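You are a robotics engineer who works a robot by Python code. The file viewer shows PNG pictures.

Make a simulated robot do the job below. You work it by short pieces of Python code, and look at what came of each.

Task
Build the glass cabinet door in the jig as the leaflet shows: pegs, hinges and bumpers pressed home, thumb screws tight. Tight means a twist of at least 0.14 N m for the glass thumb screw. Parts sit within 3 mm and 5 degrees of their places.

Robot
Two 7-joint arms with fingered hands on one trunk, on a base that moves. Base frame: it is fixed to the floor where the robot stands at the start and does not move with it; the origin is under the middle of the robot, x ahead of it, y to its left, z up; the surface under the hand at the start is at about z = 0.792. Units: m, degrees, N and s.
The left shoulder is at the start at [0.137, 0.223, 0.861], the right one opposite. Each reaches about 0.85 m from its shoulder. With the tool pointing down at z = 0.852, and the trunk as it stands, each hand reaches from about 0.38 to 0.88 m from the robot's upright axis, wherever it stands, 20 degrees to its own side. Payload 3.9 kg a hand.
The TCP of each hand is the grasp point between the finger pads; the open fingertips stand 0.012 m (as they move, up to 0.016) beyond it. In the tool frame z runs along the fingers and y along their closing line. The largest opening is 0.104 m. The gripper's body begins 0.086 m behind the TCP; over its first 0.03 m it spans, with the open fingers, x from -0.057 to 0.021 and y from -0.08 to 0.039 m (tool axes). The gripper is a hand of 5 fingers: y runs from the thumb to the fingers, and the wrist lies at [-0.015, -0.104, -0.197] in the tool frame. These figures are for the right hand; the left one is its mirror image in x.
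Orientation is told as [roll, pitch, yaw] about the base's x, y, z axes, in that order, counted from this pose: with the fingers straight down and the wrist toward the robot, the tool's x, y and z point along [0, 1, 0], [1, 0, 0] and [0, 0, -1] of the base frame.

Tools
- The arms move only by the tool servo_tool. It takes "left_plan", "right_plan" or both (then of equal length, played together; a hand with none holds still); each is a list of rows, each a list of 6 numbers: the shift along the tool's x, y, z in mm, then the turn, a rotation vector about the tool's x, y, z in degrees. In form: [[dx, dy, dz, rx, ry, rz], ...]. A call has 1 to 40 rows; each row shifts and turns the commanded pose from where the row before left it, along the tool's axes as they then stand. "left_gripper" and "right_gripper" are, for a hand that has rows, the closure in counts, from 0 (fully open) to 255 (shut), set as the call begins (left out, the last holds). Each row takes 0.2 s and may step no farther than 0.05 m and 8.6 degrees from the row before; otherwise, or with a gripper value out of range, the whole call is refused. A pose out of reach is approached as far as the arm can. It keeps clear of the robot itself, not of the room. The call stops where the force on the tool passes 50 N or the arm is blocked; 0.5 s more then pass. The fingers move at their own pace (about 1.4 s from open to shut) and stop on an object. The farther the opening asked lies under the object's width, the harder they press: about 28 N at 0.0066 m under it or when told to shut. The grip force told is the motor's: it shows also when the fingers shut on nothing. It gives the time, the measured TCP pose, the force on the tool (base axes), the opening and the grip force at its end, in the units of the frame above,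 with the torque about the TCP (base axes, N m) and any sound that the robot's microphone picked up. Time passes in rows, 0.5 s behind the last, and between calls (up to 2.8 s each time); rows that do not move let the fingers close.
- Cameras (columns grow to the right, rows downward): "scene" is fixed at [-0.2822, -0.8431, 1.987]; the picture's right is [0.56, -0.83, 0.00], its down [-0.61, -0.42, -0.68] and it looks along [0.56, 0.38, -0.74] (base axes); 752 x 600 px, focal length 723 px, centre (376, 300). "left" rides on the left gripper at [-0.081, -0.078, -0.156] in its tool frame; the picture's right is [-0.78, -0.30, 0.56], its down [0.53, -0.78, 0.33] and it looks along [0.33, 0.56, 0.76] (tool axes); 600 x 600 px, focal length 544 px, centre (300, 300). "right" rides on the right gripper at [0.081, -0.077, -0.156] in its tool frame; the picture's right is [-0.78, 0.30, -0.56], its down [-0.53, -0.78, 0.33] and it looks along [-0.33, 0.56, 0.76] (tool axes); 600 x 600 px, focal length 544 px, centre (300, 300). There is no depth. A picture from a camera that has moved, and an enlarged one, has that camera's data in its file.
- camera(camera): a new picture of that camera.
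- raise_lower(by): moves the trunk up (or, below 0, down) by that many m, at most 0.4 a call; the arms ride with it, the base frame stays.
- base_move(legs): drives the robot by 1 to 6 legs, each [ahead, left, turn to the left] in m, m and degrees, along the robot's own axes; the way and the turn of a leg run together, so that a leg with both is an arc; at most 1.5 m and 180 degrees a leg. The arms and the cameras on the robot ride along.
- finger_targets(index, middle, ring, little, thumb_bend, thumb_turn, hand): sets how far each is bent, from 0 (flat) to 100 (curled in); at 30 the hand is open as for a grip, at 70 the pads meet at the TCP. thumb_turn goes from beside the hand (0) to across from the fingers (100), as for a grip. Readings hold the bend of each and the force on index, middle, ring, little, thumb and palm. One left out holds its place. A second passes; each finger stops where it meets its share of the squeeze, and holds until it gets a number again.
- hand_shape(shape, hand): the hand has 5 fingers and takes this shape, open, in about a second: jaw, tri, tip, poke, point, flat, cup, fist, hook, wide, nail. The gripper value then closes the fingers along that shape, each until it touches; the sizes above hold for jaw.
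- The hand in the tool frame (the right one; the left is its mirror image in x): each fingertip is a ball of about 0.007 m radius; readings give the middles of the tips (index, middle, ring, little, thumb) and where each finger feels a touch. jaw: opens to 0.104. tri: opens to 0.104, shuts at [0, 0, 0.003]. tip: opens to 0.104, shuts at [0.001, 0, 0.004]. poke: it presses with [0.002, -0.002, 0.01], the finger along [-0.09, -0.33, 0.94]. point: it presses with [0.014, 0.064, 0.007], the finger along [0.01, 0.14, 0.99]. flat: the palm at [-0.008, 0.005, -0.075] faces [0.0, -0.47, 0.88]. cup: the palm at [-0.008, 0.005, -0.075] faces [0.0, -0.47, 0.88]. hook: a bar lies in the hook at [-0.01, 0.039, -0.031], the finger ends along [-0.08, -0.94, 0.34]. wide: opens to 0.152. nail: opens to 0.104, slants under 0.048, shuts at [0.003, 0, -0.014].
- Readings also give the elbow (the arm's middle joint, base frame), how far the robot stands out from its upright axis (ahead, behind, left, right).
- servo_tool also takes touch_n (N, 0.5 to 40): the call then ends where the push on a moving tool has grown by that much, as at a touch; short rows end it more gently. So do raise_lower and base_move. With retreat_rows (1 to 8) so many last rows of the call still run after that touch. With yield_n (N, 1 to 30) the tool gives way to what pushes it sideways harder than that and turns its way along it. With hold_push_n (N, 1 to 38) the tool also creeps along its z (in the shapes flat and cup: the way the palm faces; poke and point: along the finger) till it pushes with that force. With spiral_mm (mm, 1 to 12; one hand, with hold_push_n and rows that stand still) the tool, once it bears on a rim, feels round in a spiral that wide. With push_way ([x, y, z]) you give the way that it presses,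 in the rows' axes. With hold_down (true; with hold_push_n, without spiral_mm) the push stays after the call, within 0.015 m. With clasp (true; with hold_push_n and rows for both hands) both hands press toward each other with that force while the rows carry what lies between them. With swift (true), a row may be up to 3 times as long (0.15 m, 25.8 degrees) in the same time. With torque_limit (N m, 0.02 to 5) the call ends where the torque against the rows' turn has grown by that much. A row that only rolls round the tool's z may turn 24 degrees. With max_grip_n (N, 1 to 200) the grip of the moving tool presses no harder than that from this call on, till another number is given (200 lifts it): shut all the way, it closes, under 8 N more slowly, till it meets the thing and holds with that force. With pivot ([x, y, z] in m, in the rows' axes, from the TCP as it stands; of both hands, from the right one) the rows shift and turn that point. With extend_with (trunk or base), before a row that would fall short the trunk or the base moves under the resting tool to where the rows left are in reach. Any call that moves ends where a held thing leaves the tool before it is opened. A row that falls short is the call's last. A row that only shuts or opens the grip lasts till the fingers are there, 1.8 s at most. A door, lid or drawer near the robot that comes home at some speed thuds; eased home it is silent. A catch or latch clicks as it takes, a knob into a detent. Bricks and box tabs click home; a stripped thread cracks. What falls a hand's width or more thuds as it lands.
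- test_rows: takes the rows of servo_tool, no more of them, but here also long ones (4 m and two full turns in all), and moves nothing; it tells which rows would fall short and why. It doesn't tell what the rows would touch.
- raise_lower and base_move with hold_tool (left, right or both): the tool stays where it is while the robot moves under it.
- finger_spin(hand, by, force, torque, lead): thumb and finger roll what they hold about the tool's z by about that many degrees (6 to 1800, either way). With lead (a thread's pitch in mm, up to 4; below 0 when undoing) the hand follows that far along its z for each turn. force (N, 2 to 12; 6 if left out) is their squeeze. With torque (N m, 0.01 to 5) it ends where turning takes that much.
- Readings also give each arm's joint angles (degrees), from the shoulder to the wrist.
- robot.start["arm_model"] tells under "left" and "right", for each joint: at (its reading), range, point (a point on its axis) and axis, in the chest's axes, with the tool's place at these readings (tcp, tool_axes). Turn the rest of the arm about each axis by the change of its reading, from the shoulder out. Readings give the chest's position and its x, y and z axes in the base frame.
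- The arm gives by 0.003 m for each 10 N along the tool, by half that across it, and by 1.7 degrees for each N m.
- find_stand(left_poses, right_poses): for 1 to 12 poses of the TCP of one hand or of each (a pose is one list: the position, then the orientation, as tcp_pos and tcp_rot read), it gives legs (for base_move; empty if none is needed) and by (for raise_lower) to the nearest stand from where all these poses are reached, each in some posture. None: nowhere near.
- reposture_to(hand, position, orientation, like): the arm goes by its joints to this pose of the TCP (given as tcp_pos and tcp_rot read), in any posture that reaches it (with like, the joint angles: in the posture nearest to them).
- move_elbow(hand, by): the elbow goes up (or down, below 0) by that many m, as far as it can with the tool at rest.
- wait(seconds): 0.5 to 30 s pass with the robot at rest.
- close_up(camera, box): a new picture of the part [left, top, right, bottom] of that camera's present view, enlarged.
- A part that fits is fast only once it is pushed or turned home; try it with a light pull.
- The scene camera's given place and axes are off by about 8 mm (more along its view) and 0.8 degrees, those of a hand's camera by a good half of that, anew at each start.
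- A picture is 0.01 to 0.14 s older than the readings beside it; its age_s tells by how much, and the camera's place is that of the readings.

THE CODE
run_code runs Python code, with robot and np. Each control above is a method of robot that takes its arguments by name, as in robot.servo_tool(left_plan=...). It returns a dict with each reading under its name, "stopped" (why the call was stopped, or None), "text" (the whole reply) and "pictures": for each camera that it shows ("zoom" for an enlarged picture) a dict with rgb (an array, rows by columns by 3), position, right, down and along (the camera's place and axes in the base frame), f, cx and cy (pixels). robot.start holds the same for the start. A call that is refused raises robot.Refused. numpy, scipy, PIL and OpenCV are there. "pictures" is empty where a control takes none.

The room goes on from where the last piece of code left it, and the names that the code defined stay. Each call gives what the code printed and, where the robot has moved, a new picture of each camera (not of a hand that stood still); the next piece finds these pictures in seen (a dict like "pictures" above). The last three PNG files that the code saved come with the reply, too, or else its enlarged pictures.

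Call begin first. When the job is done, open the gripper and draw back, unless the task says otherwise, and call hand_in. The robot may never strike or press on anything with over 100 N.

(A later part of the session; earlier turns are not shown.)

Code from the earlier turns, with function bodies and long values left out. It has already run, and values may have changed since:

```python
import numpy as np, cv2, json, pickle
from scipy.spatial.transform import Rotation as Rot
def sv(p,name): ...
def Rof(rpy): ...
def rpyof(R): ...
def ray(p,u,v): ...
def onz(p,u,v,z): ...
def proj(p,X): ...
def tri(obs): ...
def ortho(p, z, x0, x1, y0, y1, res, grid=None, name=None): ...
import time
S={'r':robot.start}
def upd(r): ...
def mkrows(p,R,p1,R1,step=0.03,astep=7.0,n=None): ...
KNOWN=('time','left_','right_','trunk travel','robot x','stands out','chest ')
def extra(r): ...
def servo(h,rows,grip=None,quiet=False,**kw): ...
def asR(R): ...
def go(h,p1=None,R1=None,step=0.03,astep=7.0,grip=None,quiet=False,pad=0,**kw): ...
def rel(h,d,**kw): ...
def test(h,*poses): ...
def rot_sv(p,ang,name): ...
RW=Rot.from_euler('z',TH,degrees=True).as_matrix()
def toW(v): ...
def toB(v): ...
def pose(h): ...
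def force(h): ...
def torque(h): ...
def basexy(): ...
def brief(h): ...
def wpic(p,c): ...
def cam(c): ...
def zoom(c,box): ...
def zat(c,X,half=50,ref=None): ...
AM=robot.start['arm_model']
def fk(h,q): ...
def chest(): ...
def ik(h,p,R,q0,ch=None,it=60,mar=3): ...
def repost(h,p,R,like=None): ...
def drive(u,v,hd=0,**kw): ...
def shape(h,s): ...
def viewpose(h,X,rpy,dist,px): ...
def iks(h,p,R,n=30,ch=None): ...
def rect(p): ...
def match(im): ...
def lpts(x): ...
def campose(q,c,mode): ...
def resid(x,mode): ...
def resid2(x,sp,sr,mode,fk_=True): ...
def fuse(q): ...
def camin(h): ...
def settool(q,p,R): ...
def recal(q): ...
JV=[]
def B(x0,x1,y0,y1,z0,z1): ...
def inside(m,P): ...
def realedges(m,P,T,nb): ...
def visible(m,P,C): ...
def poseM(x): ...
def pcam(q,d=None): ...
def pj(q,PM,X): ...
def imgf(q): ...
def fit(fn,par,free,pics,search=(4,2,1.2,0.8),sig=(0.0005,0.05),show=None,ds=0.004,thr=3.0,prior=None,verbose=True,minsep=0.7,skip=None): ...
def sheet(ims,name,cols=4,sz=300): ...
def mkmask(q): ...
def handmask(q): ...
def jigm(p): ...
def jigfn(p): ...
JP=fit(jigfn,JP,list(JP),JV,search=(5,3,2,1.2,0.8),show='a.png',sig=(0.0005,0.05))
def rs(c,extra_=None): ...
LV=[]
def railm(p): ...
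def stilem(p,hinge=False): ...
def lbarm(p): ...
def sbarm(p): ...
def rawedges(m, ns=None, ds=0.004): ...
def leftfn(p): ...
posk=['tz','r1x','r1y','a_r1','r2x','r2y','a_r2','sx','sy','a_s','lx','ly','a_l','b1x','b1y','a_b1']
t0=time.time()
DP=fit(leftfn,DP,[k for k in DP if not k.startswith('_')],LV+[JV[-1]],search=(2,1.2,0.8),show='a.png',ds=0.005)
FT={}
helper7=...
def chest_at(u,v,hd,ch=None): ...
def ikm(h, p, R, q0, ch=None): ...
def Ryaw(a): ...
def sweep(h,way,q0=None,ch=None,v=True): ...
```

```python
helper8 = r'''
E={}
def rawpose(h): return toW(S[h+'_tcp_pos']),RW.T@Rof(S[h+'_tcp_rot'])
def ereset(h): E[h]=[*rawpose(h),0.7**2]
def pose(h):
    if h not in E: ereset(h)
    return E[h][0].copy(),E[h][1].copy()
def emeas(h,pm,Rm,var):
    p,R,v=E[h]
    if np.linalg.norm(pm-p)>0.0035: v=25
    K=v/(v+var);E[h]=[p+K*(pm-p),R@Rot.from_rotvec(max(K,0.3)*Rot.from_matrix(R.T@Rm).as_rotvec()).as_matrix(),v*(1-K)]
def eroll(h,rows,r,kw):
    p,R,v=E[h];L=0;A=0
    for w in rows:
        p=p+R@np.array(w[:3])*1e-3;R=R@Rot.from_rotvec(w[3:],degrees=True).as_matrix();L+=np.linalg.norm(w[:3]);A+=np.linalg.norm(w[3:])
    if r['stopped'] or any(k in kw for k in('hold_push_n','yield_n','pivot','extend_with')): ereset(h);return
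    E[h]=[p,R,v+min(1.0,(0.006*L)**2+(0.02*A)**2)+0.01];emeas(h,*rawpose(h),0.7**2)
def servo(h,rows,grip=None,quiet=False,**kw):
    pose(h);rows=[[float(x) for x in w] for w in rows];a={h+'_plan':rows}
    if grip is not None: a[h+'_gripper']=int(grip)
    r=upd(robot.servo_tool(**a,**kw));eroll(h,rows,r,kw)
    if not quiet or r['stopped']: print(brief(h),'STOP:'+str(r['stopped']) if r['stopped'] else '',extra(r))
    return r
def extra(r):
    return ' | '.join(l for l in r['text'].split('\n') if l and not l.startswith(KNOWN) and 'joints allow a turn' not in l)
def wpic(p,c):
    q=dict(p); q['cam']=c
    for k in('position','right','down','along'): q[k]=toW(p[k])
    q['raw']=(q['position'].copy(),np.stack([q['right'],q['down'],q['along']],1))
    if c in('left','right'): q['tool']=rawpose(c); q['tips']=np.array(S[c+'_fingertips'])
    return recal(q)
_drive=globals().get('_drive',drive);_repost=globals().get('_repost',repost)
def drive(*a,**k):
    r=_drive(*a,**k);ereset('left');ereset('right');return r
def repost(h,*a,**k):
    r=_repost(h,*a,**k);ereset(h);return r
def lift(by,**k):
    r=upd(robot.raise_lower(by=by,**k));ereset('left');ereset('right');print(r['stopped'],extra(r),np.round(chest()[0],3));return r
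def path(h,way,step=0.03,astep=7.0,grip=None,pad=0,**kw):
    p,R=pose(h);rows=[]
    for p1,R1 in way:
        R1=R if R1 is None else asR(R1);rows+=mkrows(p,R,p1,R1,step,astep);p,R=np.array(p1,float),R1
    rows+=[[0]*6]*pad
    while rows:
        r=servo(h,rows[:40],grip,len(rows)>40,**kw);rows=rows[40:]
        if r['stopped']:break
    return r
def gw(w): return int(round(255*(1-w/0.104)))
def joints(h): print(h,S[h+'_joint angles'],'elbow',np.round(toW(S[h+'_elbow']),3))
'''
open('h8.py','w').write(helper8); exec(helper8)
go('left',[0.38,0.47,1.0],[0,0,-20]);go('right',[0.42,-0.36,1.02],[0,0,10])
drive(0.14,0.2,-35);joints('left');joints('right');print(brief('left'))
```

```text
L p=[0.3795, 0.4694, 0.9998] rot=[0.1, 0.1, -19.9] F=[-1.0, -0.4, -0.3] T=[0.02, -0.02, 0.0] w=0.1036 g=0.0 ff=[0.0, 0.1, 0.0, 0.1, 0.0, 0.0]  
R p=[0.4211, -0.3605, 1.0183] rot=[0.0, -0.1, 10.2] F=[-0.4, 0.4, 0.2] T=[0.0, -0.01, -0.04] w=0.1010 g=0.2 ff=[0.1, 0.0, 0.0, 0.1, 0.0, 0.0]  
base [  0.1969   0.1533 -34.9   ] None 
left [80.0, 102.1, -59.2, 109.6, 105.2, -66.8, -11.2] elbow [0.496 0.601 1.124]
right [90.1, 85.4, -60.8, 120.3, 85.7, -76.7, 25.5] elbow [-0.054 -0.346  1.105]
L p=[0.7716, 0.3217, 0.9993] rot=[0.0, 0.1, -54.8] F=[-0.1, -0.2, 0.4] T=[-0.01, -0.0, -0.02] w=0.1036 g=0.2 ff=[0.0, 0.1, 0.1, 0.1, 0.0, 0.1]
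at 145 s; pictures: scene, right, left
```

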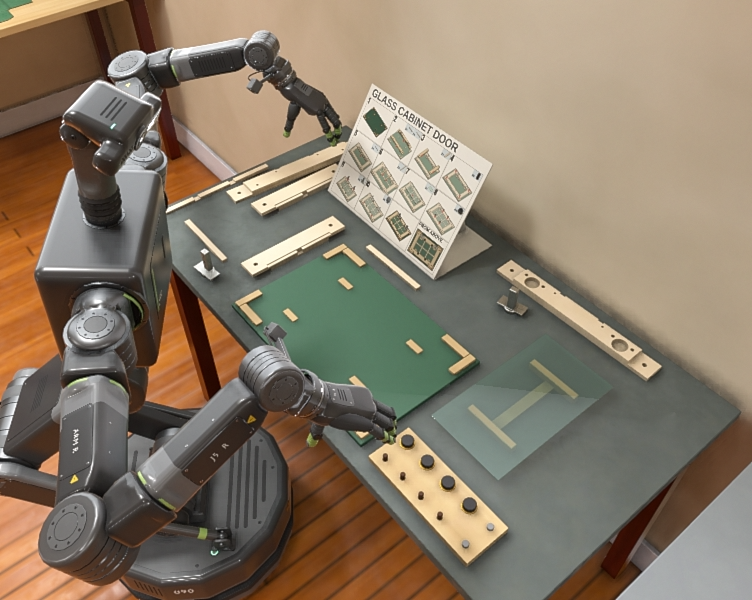

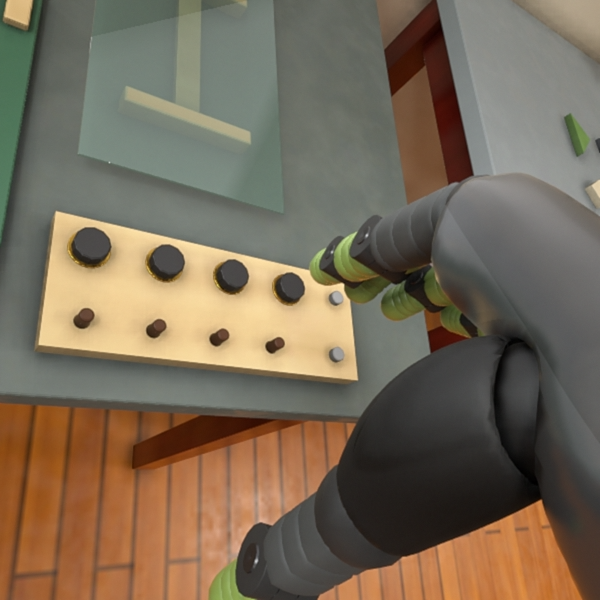

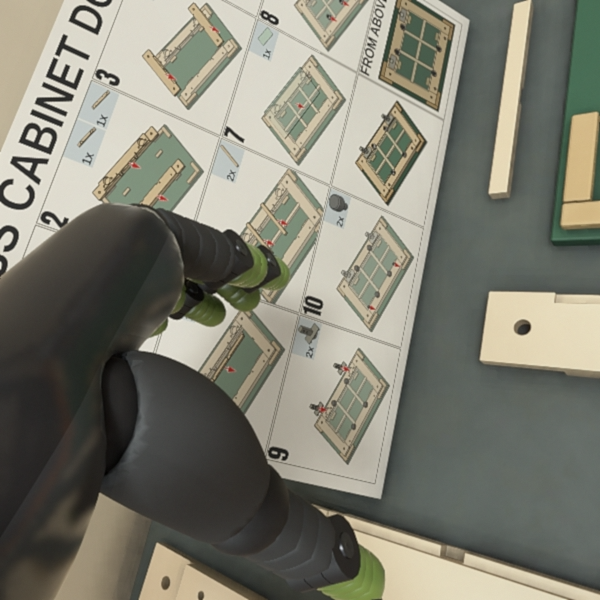

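```python
helper9 = r'''
def _drive(u,v,hd=0,**kw):
    b=basexy();d=np.array([u-b[0],v-b[1]]);t=np.radians(hd-b[2]);a=np.radians(b[2])+t/2;k=1/np.sinc(t/2/np.pi)
    leg=[float(k*(d[0]*np.cos(a)+d[1]*np.sin(a))),float(k*(-d[0]*np.sin(a)+d[1]*np.cos(a))),float(hd-b[2])]
    r=upd(robot.base_move(legs=[leg],**kw));print('base',np.round(basexy(),4),r['stopped'],extra(r));return r
def partfit(model,po,pics,free=('x','y','yaw'),others=None,**kw):
    P=dict(x=po[0],y=po[1],z=po[2],roll=po[3],pitch=po[4],yaw=po[5])
    fn=lambda p:[([p['x'],p['y'],p['z'],p['roll'],p['pitch'],p['yaw']],model)]+(others or [])
    P=fit(fn,P,list(free),pics,**kw)
    return [P[k] for k in('x','y','z','roll','pitch','yaw')],P['_D']
'''
open('h9.py','w').write(helper9); exec(helper9)
RHV=[cam('right')]
shape('left','tri')
path('left',[([0.76,0.45,0.98],[0,0,-75]),([0.833,0.479,0.87],[0,0,-94])],grip=gw(0.066),pad=2);joints('left')
q=cam('left')
TZ=DP['tz']
po,D=partfit(stilem(DP),[DP['sx'],DP['sy'],TZ,0,0,DP['a_s']],[q],free=(),others=[([DP['r2x'],DP['r2y'],TZ,0,0,DP['a_r2']],railm(DP))],sig=(0.003,0.15),show='a.png')
```

```text
L p=[0.7716, 0.3217, 0.9993] rot=[0.0, 0.1, -54.8] F=[-0.3, -0.1, -0.3] T=[-0.01, 0.02, 0.01] w=0.1018 g=0.0 ff=[0.0, 0.0, 0.0, 0.1, 0.1, 0.0] None 
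L p=[0.8355, 0.4761, 0.8705] rot=[0.2, -0.1, -93.7] F=[0.4, -0.7, 0.5] T=[-0.01, -0.02, -0.01] w=0.0658 g=0.1 ff=[0.0, 0.0, 0.0, 0.0, 0.1, 0.1]  
left [78.2, 90.3, -79.7, 57.5, 131.3, -85.9, -95.4] elbow [0.554 0.569 1.1  ]
fit n= [327] rms 0.33 
 view shifts [[0.45, 0.37, -0.9, -0.16, 0.12, 0.01]]
at 149 s; pictures: scene, left, a.png
```

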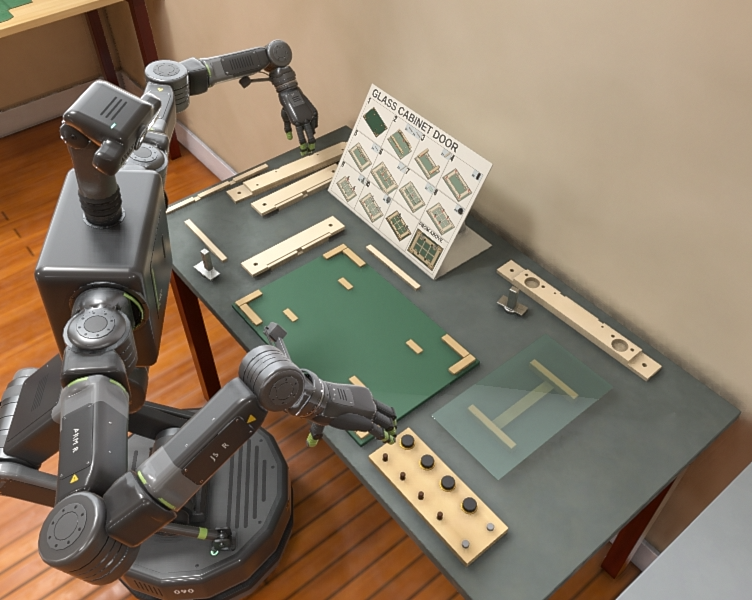

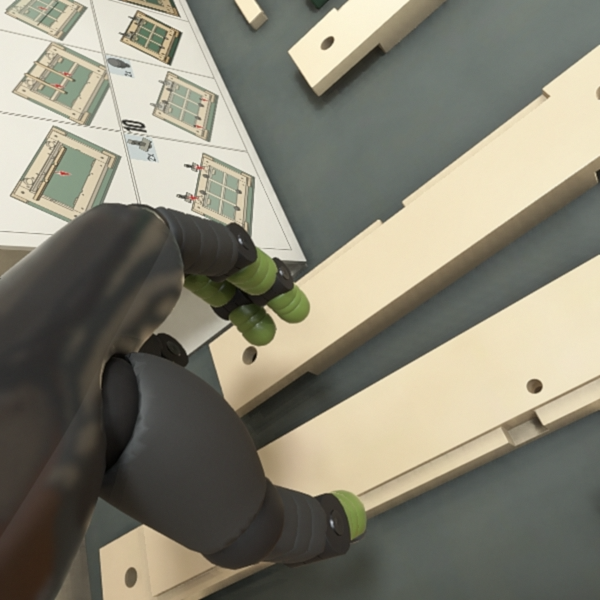

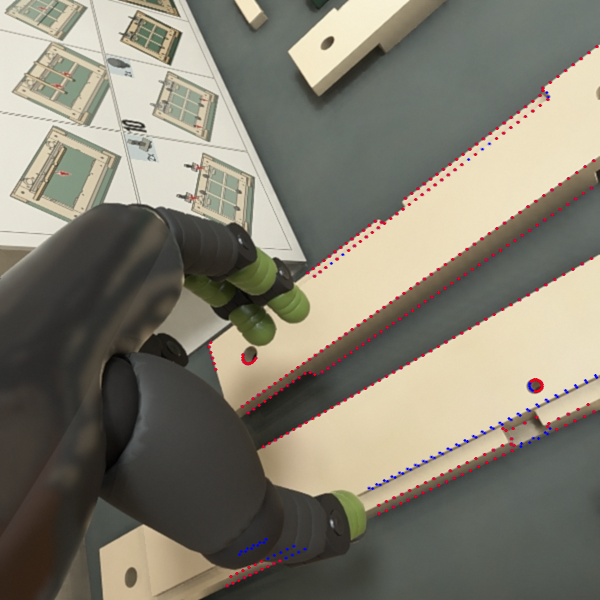

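```python
helper10 = r'''
def mkmask(q):
    h=q['cam'];m=np.zeros((600,600),np.uint8);o,M=camin(h)
    mir=(lambda P:P) if h=='right' else (lambda P:[(600-a,b) for a,b in P])
    cv2.fillPoly(m,[np.array(mir([(470,165),(520,165),(600,205),(600,600),(560,600),(500,500),(440,400),(450,330),(415,280),(415,215)]))],1)
    roots=mir([(460,225),(470,265),(490,290),(510,320),(430,450)])
    uvs=[]
    for t,rt in zip(q['tips'],roots):
        Y=(t-o)@M;u,v=300+544*Y[:2]/Y[2];uvs.append((u,v));cv2.line(m,(int(u),int(v)),rt,1,int(2*0.0095*544/Y[2])+8)
    # knuckles of the index and the thumb bulge out as they close
    s=1 if h=='right' else -1;c=np.clip((0.06+q['tips'][4][1])/0.055,0,1)
    def pl(P,w):
        for a,b in zip(P[:-1],P[1:]): cv2.line(m,tuple(int(x) for x in a),tuple(int(x) for x in b),1,w)
    u,v=uvs[0];pl([(u,v),(u+s*(30-15*c),v-25-35*c),mir([(450,215)])[0]],60)
    u,v=uvs[4];pl([(u,v),(u+s*45,v-10+45*c),mir([(345+25*c,535)])[0]],76)
    pl([mir([(385+15*c,505)])[0],mir([(445,425)])[0]],150)
    H_,W_=q['rgb'].shape[:2];uu,vv=np.meshgrid(np.arange(W_)+0.5,np.arange(H_)+0.5)
    a=np.clip((300+544*(uu-q['cx'])/q['f']).astype(int),0,599);b=np.clip((300+544*(vv-q['cy'])/q['f']).astype(int),0,599)
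    return m[b,a]>0
def vfix(h,q,D):
    # take a visually found view shift into the pose estimate
    p,R=q['T'];E[h]=[p+D[:3],Rot.from_rotvec(D[3:]).as_matrix()@R,0.25**2]
def tipsW(h):
    p,R=pose(h);return p+np.array(S[h+'_fingertips'])@R.T
'''
open('h10.py','w').write(helper10); exec(helper10)
go('left',[0.8332,0.4786,0.825],[0,0,-94],pad=1)
r=go('left',[0.8332,0.4786,0.7935],[0,0,-94],step=0.008,touch_n=4,pad=1);print(np.round(tipsW('left'),4))
q=cam('left');im=q['rgb'].astype(np.uint8).copy();im[mkmask(q)]//=2;sv(im,'a.png')
sv(zat('scene',[0.833,0.479,0.8],50),'b.png')
```

```text
L p=[0.8321, 0.4794, 0.8246] rot=[-0.1, 0.1, -94.1] F=[-0.3, -0.1, -0.3] T=[-0.02, 0.03, -0.01] w=0.0658 g=0.0 ff=[0.0, 0.0, 0.0, 0.0, 0.0, 0.0]  
L p=[0.8332, 0.4787, 0.7931] rot=[-0.1, 0.0, -94.0] F=[0.0, 0.9, -0.4] T=[0.02, 0.01, 0.0] w=0.0660 g=0.1 ff=[0.0, 0.4, 0.0, 0.1, 0.0, 0.0]  
[[0.8222 0.4394 0.7891]
 [0.8393 0.4394 0.7887]
 [0.859  0.4845 0.8491]
 [0.8712 0.4851 0.855 ]
 [0.8363 0.5202 0.791 ]]
at 152 s; pictures: scene, left, a.png, b.png
```

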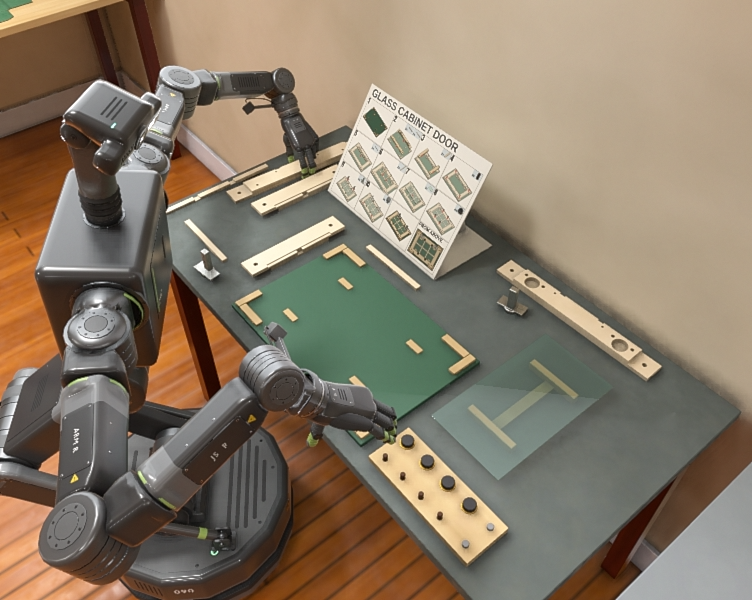

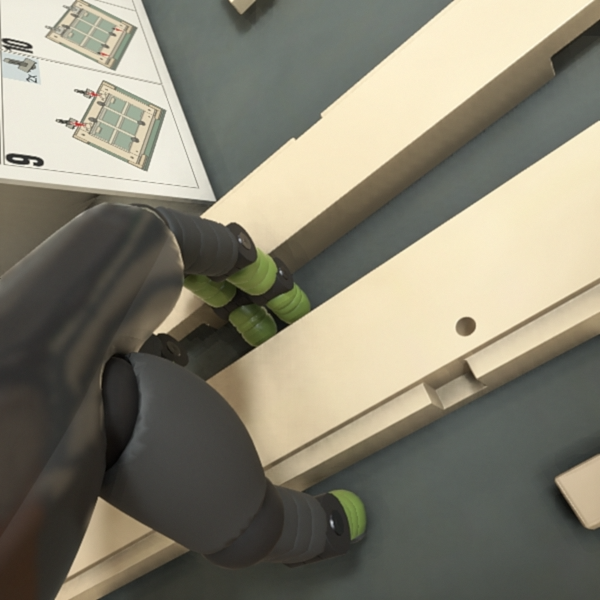

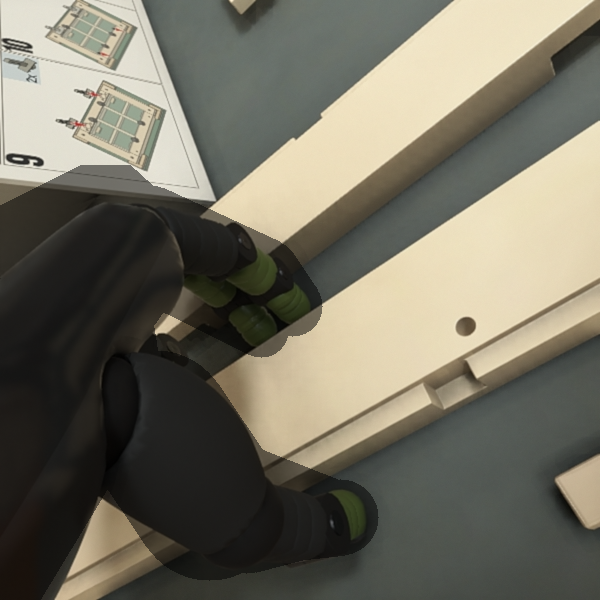

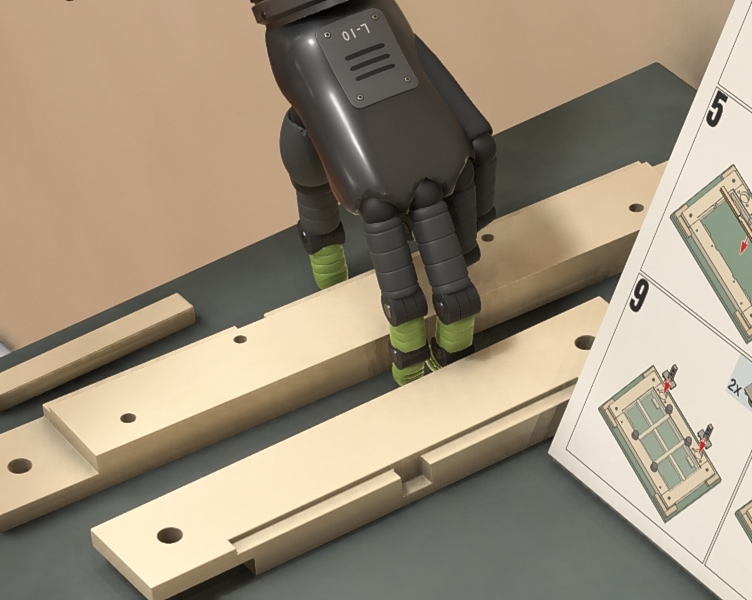

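```python
rel('left',[0,0,0.001],quiet=True)
servo('left',[[0]*6]*5,255,max_grip_n=24);print(S['left_fingertips'])
rel('left',[0,0,0.03],step=0.008,pad=3);print(S['left_fingertips'])
q=cam('left')
po,D=partfit(stilem(DP),[DP['sx'],DP['sy'],TZ+0.03,0,0,DP['a_s']],[q],free=('x','y','z','roll','pitch','yaw'),sig=(1e-5,1e-3),show='a.png')
```

```text
L p=[0.8329, 0.4786, 0.7941] rot=[-0.1, 0.0, -94.1] F=[0.6, -0.2, -0.5] T=[0.01, 0.0, 0.01] w=0.0401 g=23.7 ff=[11.7, 11.5, 0.0, 0.0, 23.6, 0.0]  
[[-0.0083, 0.0285, 0.0038], [0.0088, 0.0293, 0.0043], [0.0245, -0.0068, -0.0635], [0.0361, -0.0068, -0.0688], [0.0004, -0.0294, 0.0028]]
L p=[0.8325, 0.4782, 0.824] rot=[-0.1, 0.0, -94.1] F=[-0.5, -0.5, -3.3] T=[-0.02, -0.02, 0.0] w=0.0396 g=24.1 ff=[11.7, 11.3, 0.0, 0.0, 23.1, 0.0]  
[[-0.0083, 0.0285, 0.0038], [0.0088, 0.0293, 0.0043], [0.0251, -0.0047, -0.0658], [0.037, -0.0048, -0.0713], [0.0004, -0.0294, 0.0028]]
fit n= [174] rms 0.45 x=0.8329(0.2) y=0.4783(0.1) z=0.8116(0.3) roll=0.45(0.25) pitch=1.08(0.17) yaw=86.35(0.09)
 view shifts [[0.0, 0.0, 0.0, 0.0, -0.0, -0.0]]
at 157 s; pictures: scene, left, a.png
```

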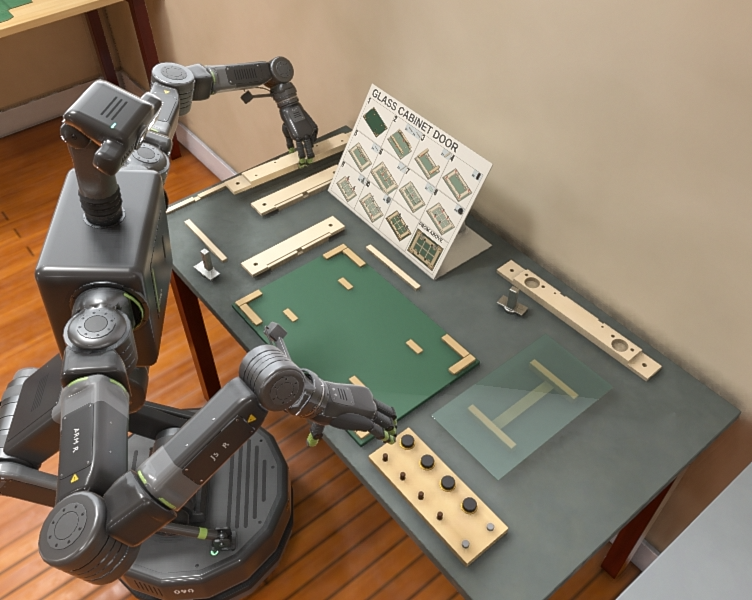

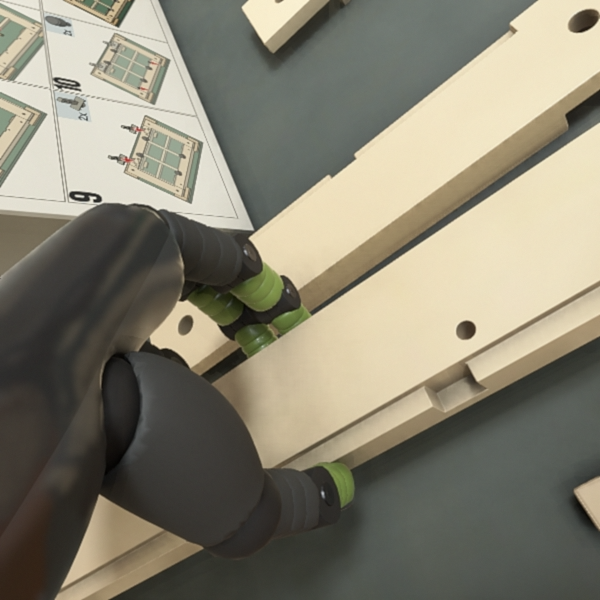

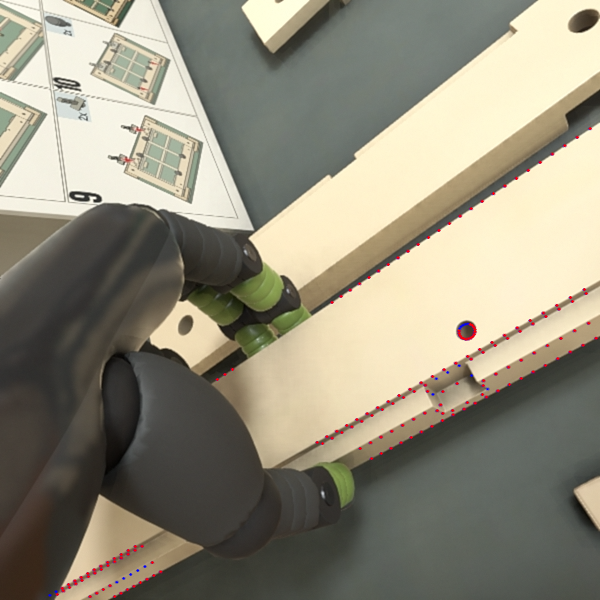

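```python
src=open('h5.py').read()
src=src.replace("out.append((Dz/np.r_[[sig[0]]*3,[np.radians(sig[1])]*3]).ravel())","out.append((Dz/SG).ravel())")
src=src.replace("    def build(x,nss=None):","""    SG=np.zeros((len(grp),6))
    for q,g in zip(pics,gi):
        s_=q.get('sig',sig);SG[g]=np.r_[[s_[0]]*3,[np.radians(s_[1])]*3]
    def build(x,nss=None):""")
i0=src.index('def fit(');i1=src.index("ANG=(")
open('h11.py','w').write(src[i0:i1]);exec(src[i0:i1])
def moved(q,dp,sig):
    q=dict(q);settool(q,q['T'][0]+dp,q['T'][1]);q['sig']=sig;return q
qh=cam('left');zh=zoom('left',[380,260,560,440]);sv(zh,'b.png')
pics=[moved(qh,[0,0,-0.03],(0.003,1.0)),moved(zh,[0,0,-0.03],(0.003,1.0))]+LV[1:]
def sfn(p): return [([p['sx'],p['sy'],p['tz'],0,0,p['a_s']],stilem(p))]
P2=dict(DP);P2.update(nd=0.0125,nl=0.008)
P2=fit(sfn,P2,['sx','sy','a_s','tz','W','T','rw','rd','nw','nl','nd','ny','tx','ty','tr','lz'],pics,search=(2.5,2,1.5,1,0.6),show='a.png',ds=0.003)
```

```text
fit n= [248, 115, 212, 276, 665, 314] rms 0.28 sx=0.8332(0.3) sy=0.4787(0.3) a_s=86.01(0.03) tz=0.7816(0.4) W=0.0502(0.1) T=0.0186(0.1) rw=0.0070(0.0) rd=0.0033(0.1) nw=0.0150(0.2) nl=0.0070(0.1) nd=0.0133(0.3) ny=0.0533(0.2) tx=0.0107(0.1) ty=0.0657(0.2) tr=0.0029(0.0) lz=0.0089(0.1)
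 view shifts [[0.43, 0.21, -0.43, -0.83, -0.37, -0.34], [0.1, 0.11, -0.53, 0.01, 0.03, -0.03], [-0.62, 0.16, -0.32, 0.0, 0.02, -0.01], [0.11, 0.1, 0.5, 0.01, -0.02, 0.05], [0.41, -0.37, 0.36, -0.02, -0.04, -0.04]]
at 157 s; pictures: b.png, a.png
```

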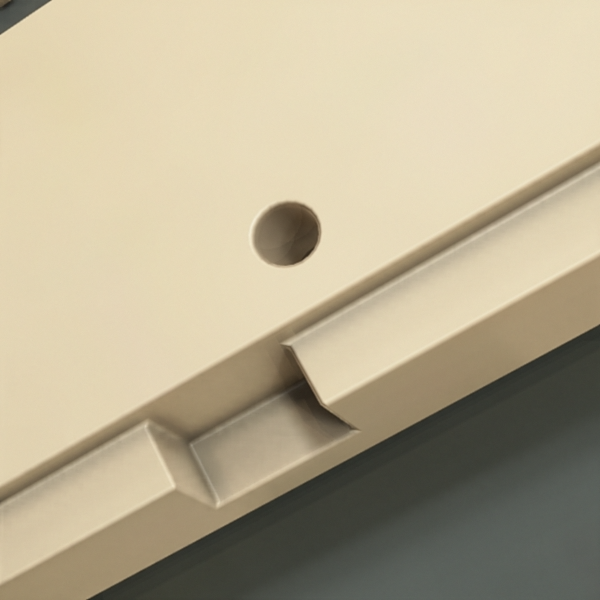

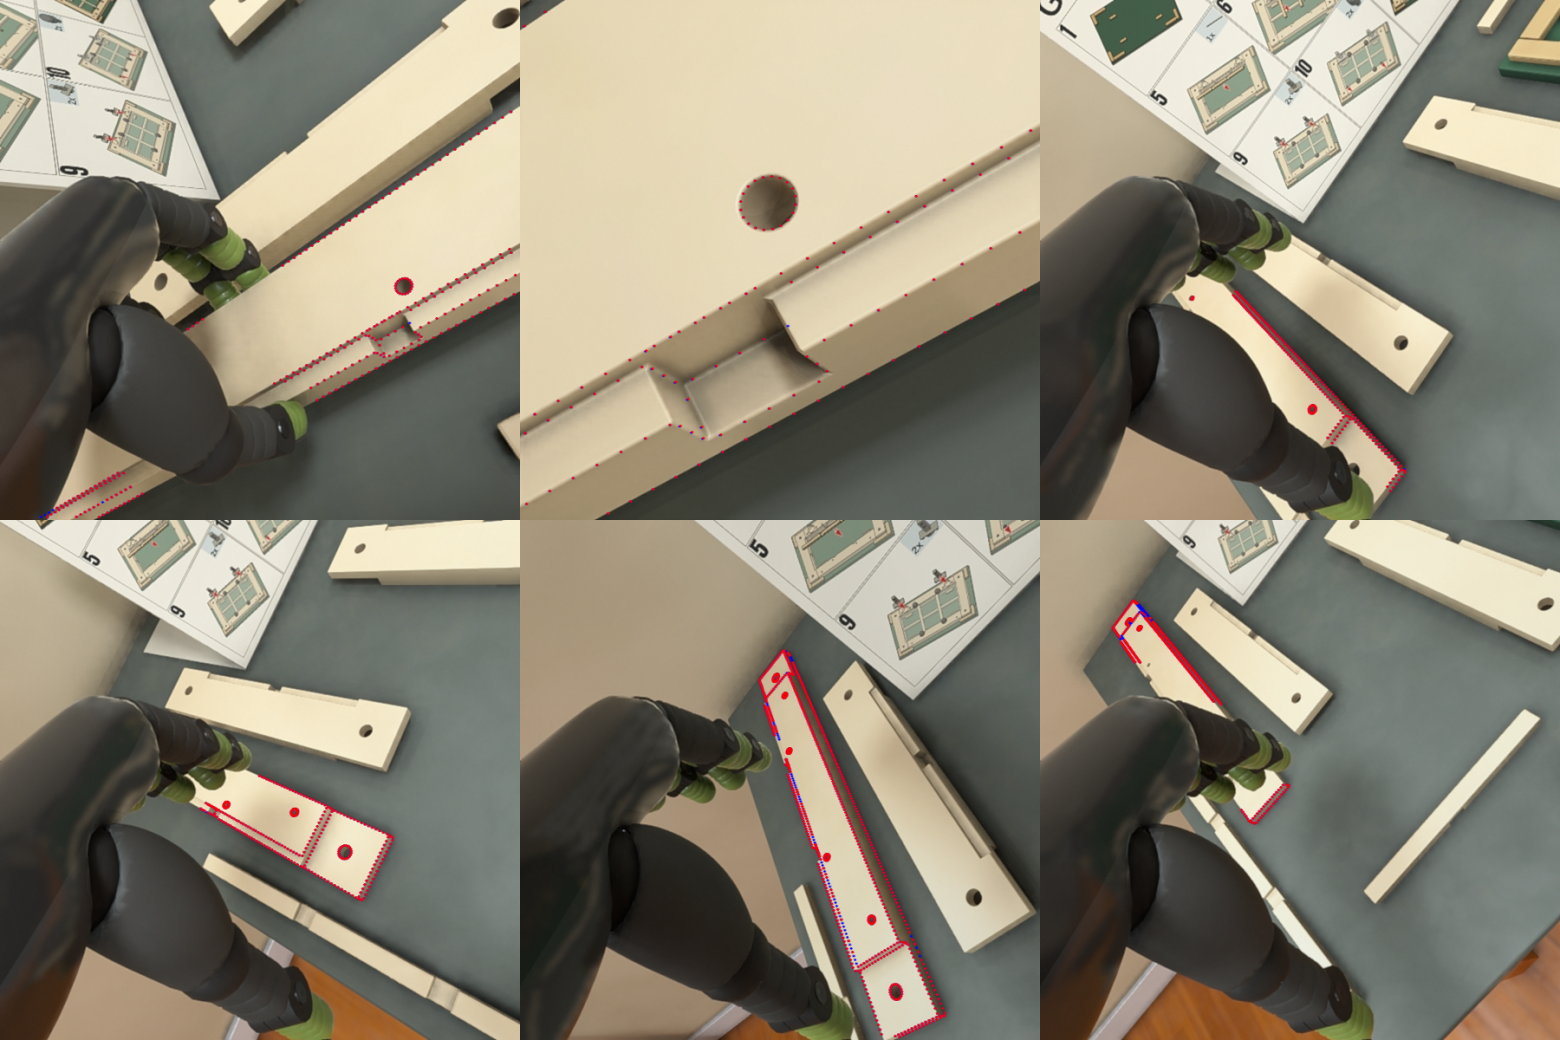

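```python
DP.update({k:P2[k] for k in('W','T','rw','rd','nw','nl','nd','ny','tx','ty','tr','lz')});DP.update(W=0.05,T=0.0185,lz=0.009,DL=0.42,DW=0.27,hx=0.11,hy=0.185)
def J(x,y,z=0):
    return np.array([JP['jx'],JP['jy'],JZ])+Rot.from_euler('z',JP['a_j'],degrees=True).apply([x,y,z])
JZ=0.7922;AJ=JP['a_j']
way=[([0.833,0.479,0.90],[0,0,-94]),([0.62,0.46,0.90],[0,0,-100]),([0.60,0.38,0.90],[0,0,-130]),([0.55,0.13,0.90],[0,0,-165]),(J(-0.11,0,0.085),[0,0,-180+AJ])]
t=test('left',*way)
if 'every row' in t['text']: path('left',way,step=0.025,astep=5,pad=2);joints('left')
```

```text
test 22 every row is in reach
left fingertips at the last pose, as now bent (base frame): [[0.404, -0.18, 0.872], [0.4, -0.197, 0.872], [0.428, -0.222, 0.942], [0.424, -0.233, 0.947], [0.459, -0.205, 0.873]]
L p=[0.4669, -0.0692, 0.8757] rot=[-0.0, 0.1, 179.7] F=[-0.5, -0.2, -3.5] T=[-0.0, -0.03, 0.02] w=0.0395 g=23.9 ff=[11.6, 11.1, 0.1, 0.1, 22.9, 0.0]  
left [86.1, 19.3, -82.3, 96.2, 115.7, -82.2, -70.6] elbow [0.658 0.207 1.049]
at 166 s; pictures: scene, left
```

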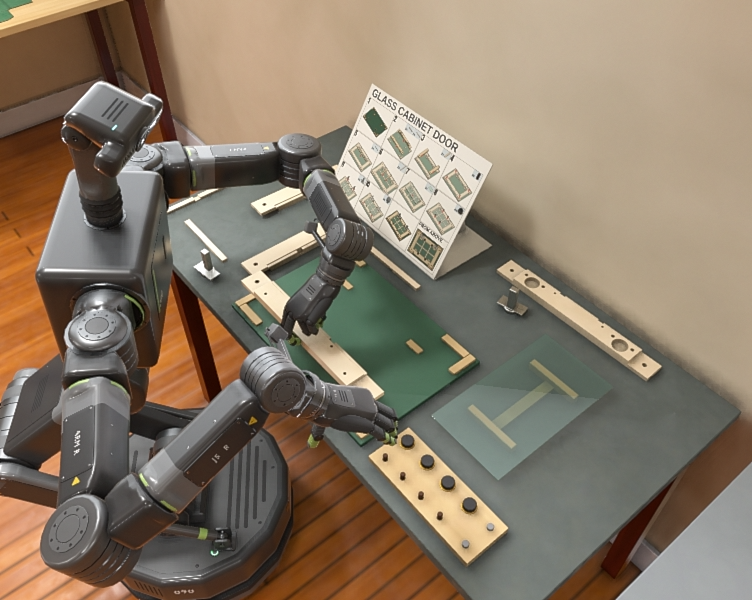

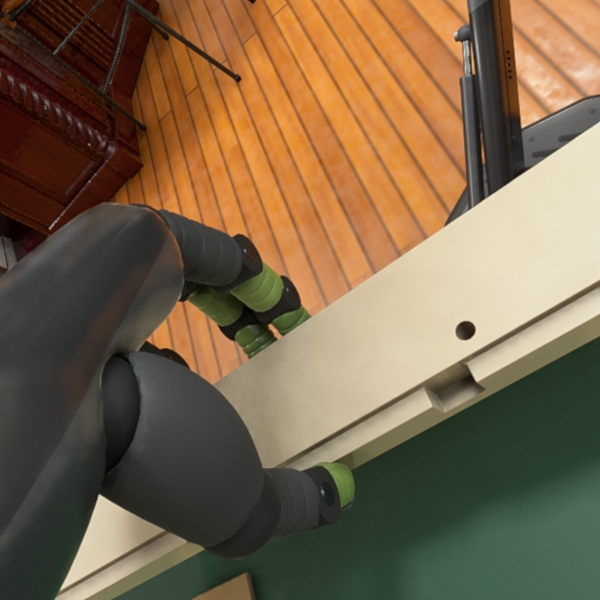

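```python
go('right',[0.42,-0.36,0.97],[0,0,70],pad=1);joints('right')
go('left',J(-0.11,0,0.0125+0.013),[0,0,-180+AJ],step=0.015,pad=2)
JIG=([JP['jx'],JP['jy'],JZ,0,0,AJ],None)
JP['jh']+=JP['jz']-JZ;JP['sh']+=JP['jz']-JZ;JP['jz']=JZ
JIG=jigfn(JP)[0]
qr=cam('right');ql=cam('left');qs=zoom('scene',[220,260,440,450]);qs['sig']=(0.002,0.05)
po,D=partfit(stilem(DP),[*J(-0.11,0,0.013),0,0,AJ],[qr,ql,qs],free=('x','y','z','roll','pitch','yaw'),others=[JIG],show='a.png',search=(3,2,1.2,0.8))
def inJ(po): return np.r_[np.round(Rot.from_euler('z',-AJ,degrees=True).apply(np.array(po[:3])-J(0,0))*1e3,2),np.round([po[3],po[4],(po[5]-AJ+180)%360-180],2)]
print(inJ(po))
```

```text
R p=[0.4195, -0.3596, 0.9694] rot=[0.2, -0.2, 70.1] F=[0.1, 0.2, -0.4] T=[0.02, 0.02, -0.01] w=0.1010 g=0.1 ff=[0.0, 0.0, 0.1, 0.0, 0.0, 0.1]  
right [86.4, 54.1, -62.0, 80.0, 118.0, -100.1, -72.2] elbow [ 0.12  -0.38   1.076]
L p=[0.4673, -0.0708, 0.8184] rot=[-0.0, 0.0, 179.6] F=[0.5, 0.2, -2.2] T=[-0.02, -0.01, 0.01] w=0.0393 g=24.5 ff=[11.9, 11.9, 0.0, 0.1, 23.9, 0.1]  
fit n= [532, 196, 598] rms 0.44 x=0.4672(0.1) y=-0.0736(0.2) z=0.8062(0.3) roll=0.90(0.04) pitch=0.06(0.13) yaw=-0.10(0.02)
 view shifts [[-0.28, -0.85, -0.7, -0.0, -0.01, -0.07], [-0.88, -1.07, 0.17, 0.0, 0.02, 0.01], [-0.94, -0.35, -0.26, 0.01, -0.04, 0.01]]
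[-1.1061e+02 -3.0400e+00  1.4030e+01  9.0000e-01  6.0000e-02  4.2000e-01]
at 171 s; pictures: scene, right, left, a.png
```

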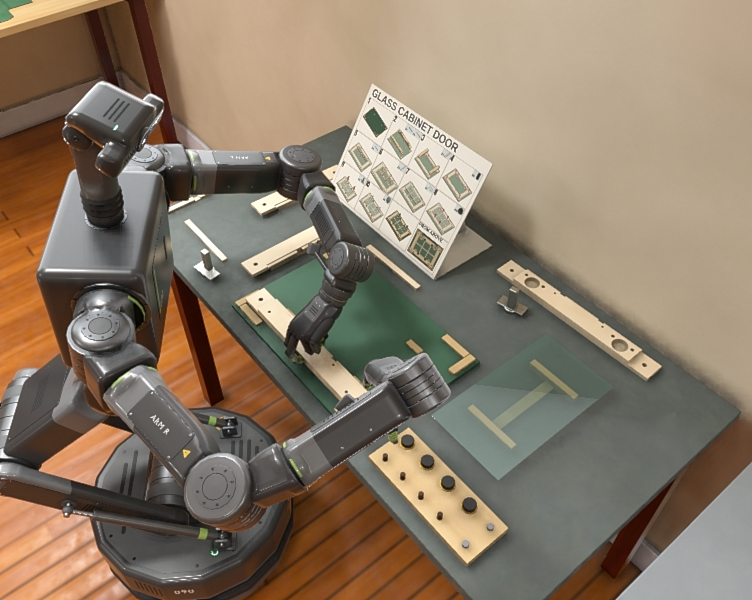

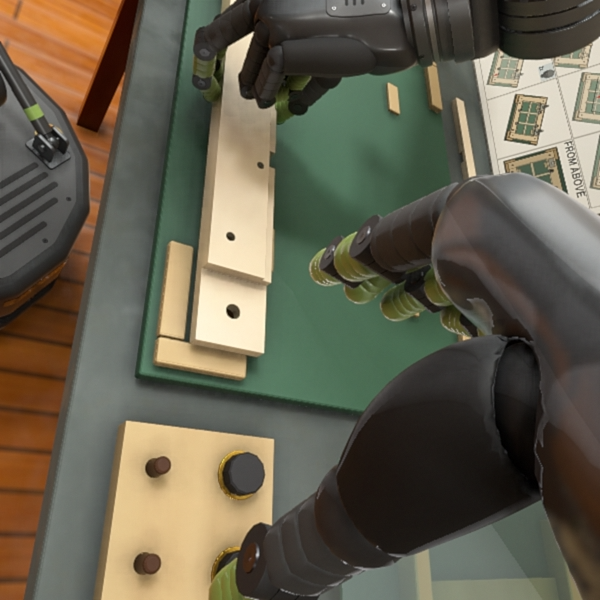

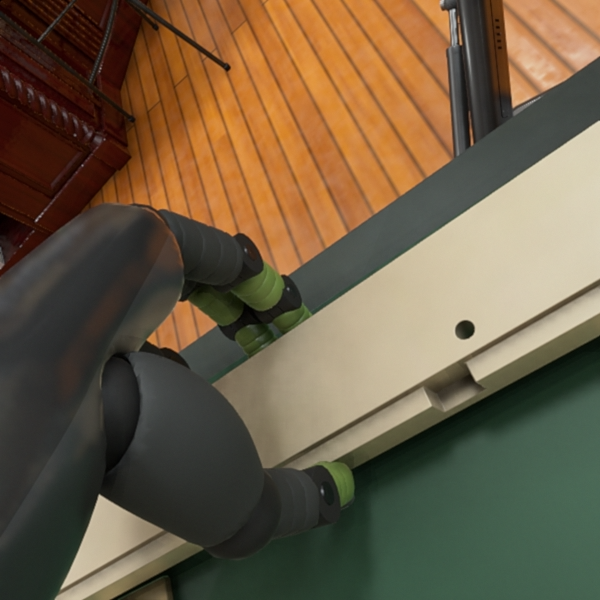

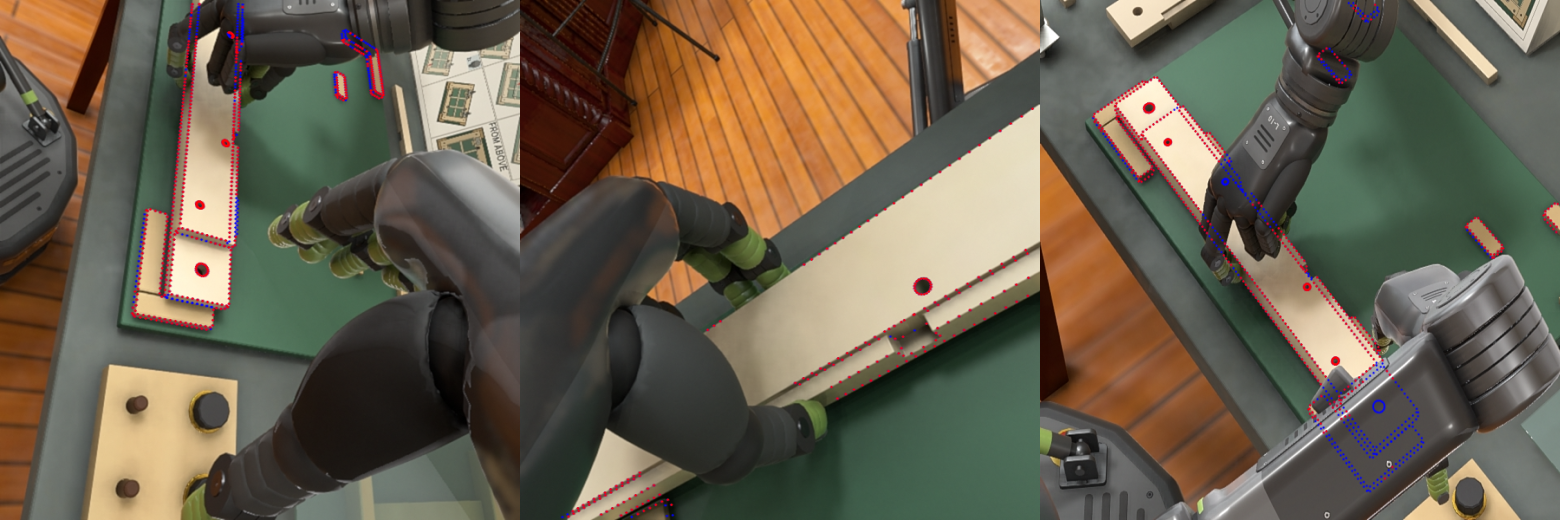

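```python
helper12 = r'''
np.set_printoptions(suppress=True,linewidth=200)
def J(x,y,z=0):
    return np.array([JP['jx'],JP['jy'],JZ])+Rot.from_euler('z',JP['a_j'],degrees=True).apply([x,y,z])
def inJ(po): return np.r_[np.round(Rot.from_euler('z',-AJ,degrees=True).apply(np.array(po[:3])-J(0,0))*1e3,2),np.round([po[3],po[4],(po[5]-AJ+180)%360-180],2)]
def carry(h,po,des,**kw):
    t0,Ra=poseM(po);t1,Rb=poseM(des);p,R=pose(h);dR=Rb@Ra.T
    return go(h,t1+dR@(p-t0),dR@R,**kw)
ALL=('x','y','z','roll','pitch','yaw')
def scz_(box):
    q=zoom('scene',box);q['sig']=(0.0015,0.04);return q
'''
open('h12.py','w').write(helper12); exec(helper12)
des=[*J(-0.11,0,0.009),0,0,AJ]
carry('left',po,des,step=0.003,pad=2)
qr=cam('right');ql=cam('left');qs=scz_([225,275,335,363]);zr=zoom('right',[110,200,320,410])
po,D=partfit(stilem(DP),des,[qr,ql,qs,zr],free=ALL,others=[JIG],show='a.png',search=(2.5,1.5,1,0.6));print(inJ(po))
```

```text
L p=[0.4682, -0.0679, 0.8134] rot=[0.8, 0.1, 179.1] F=[0.0, 0.2, -2.7] T=[-0.02, 0.03, 0.02] w=0.0393 g=24.0 ff=[12.0, 11.8, 0.0, 0.0, 23.9, 0.1]  
fit n= [544, 175, 323, 303] rms 0.44 x=0.4680(0.1) y=-0.0711(0.1) z=0.8009(0.2) roll=0.48(0.03) pitch=0.33(0.10) yaw=-0.81(0.02)
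 view shifts [[-0.65, -0.53, -0.72, -0.05, -0.0, -0.0], [-0.93, -1.29, 0.61, 0.02, 0.01, 0.02], [-0.93, -0.87, 0.27, 0.02, -0.0, -0.01]]
[-109.85   -0.5     8.72    0.48    0.33   -0.29]
at 172 s; pictures: scene, left, a.png
```

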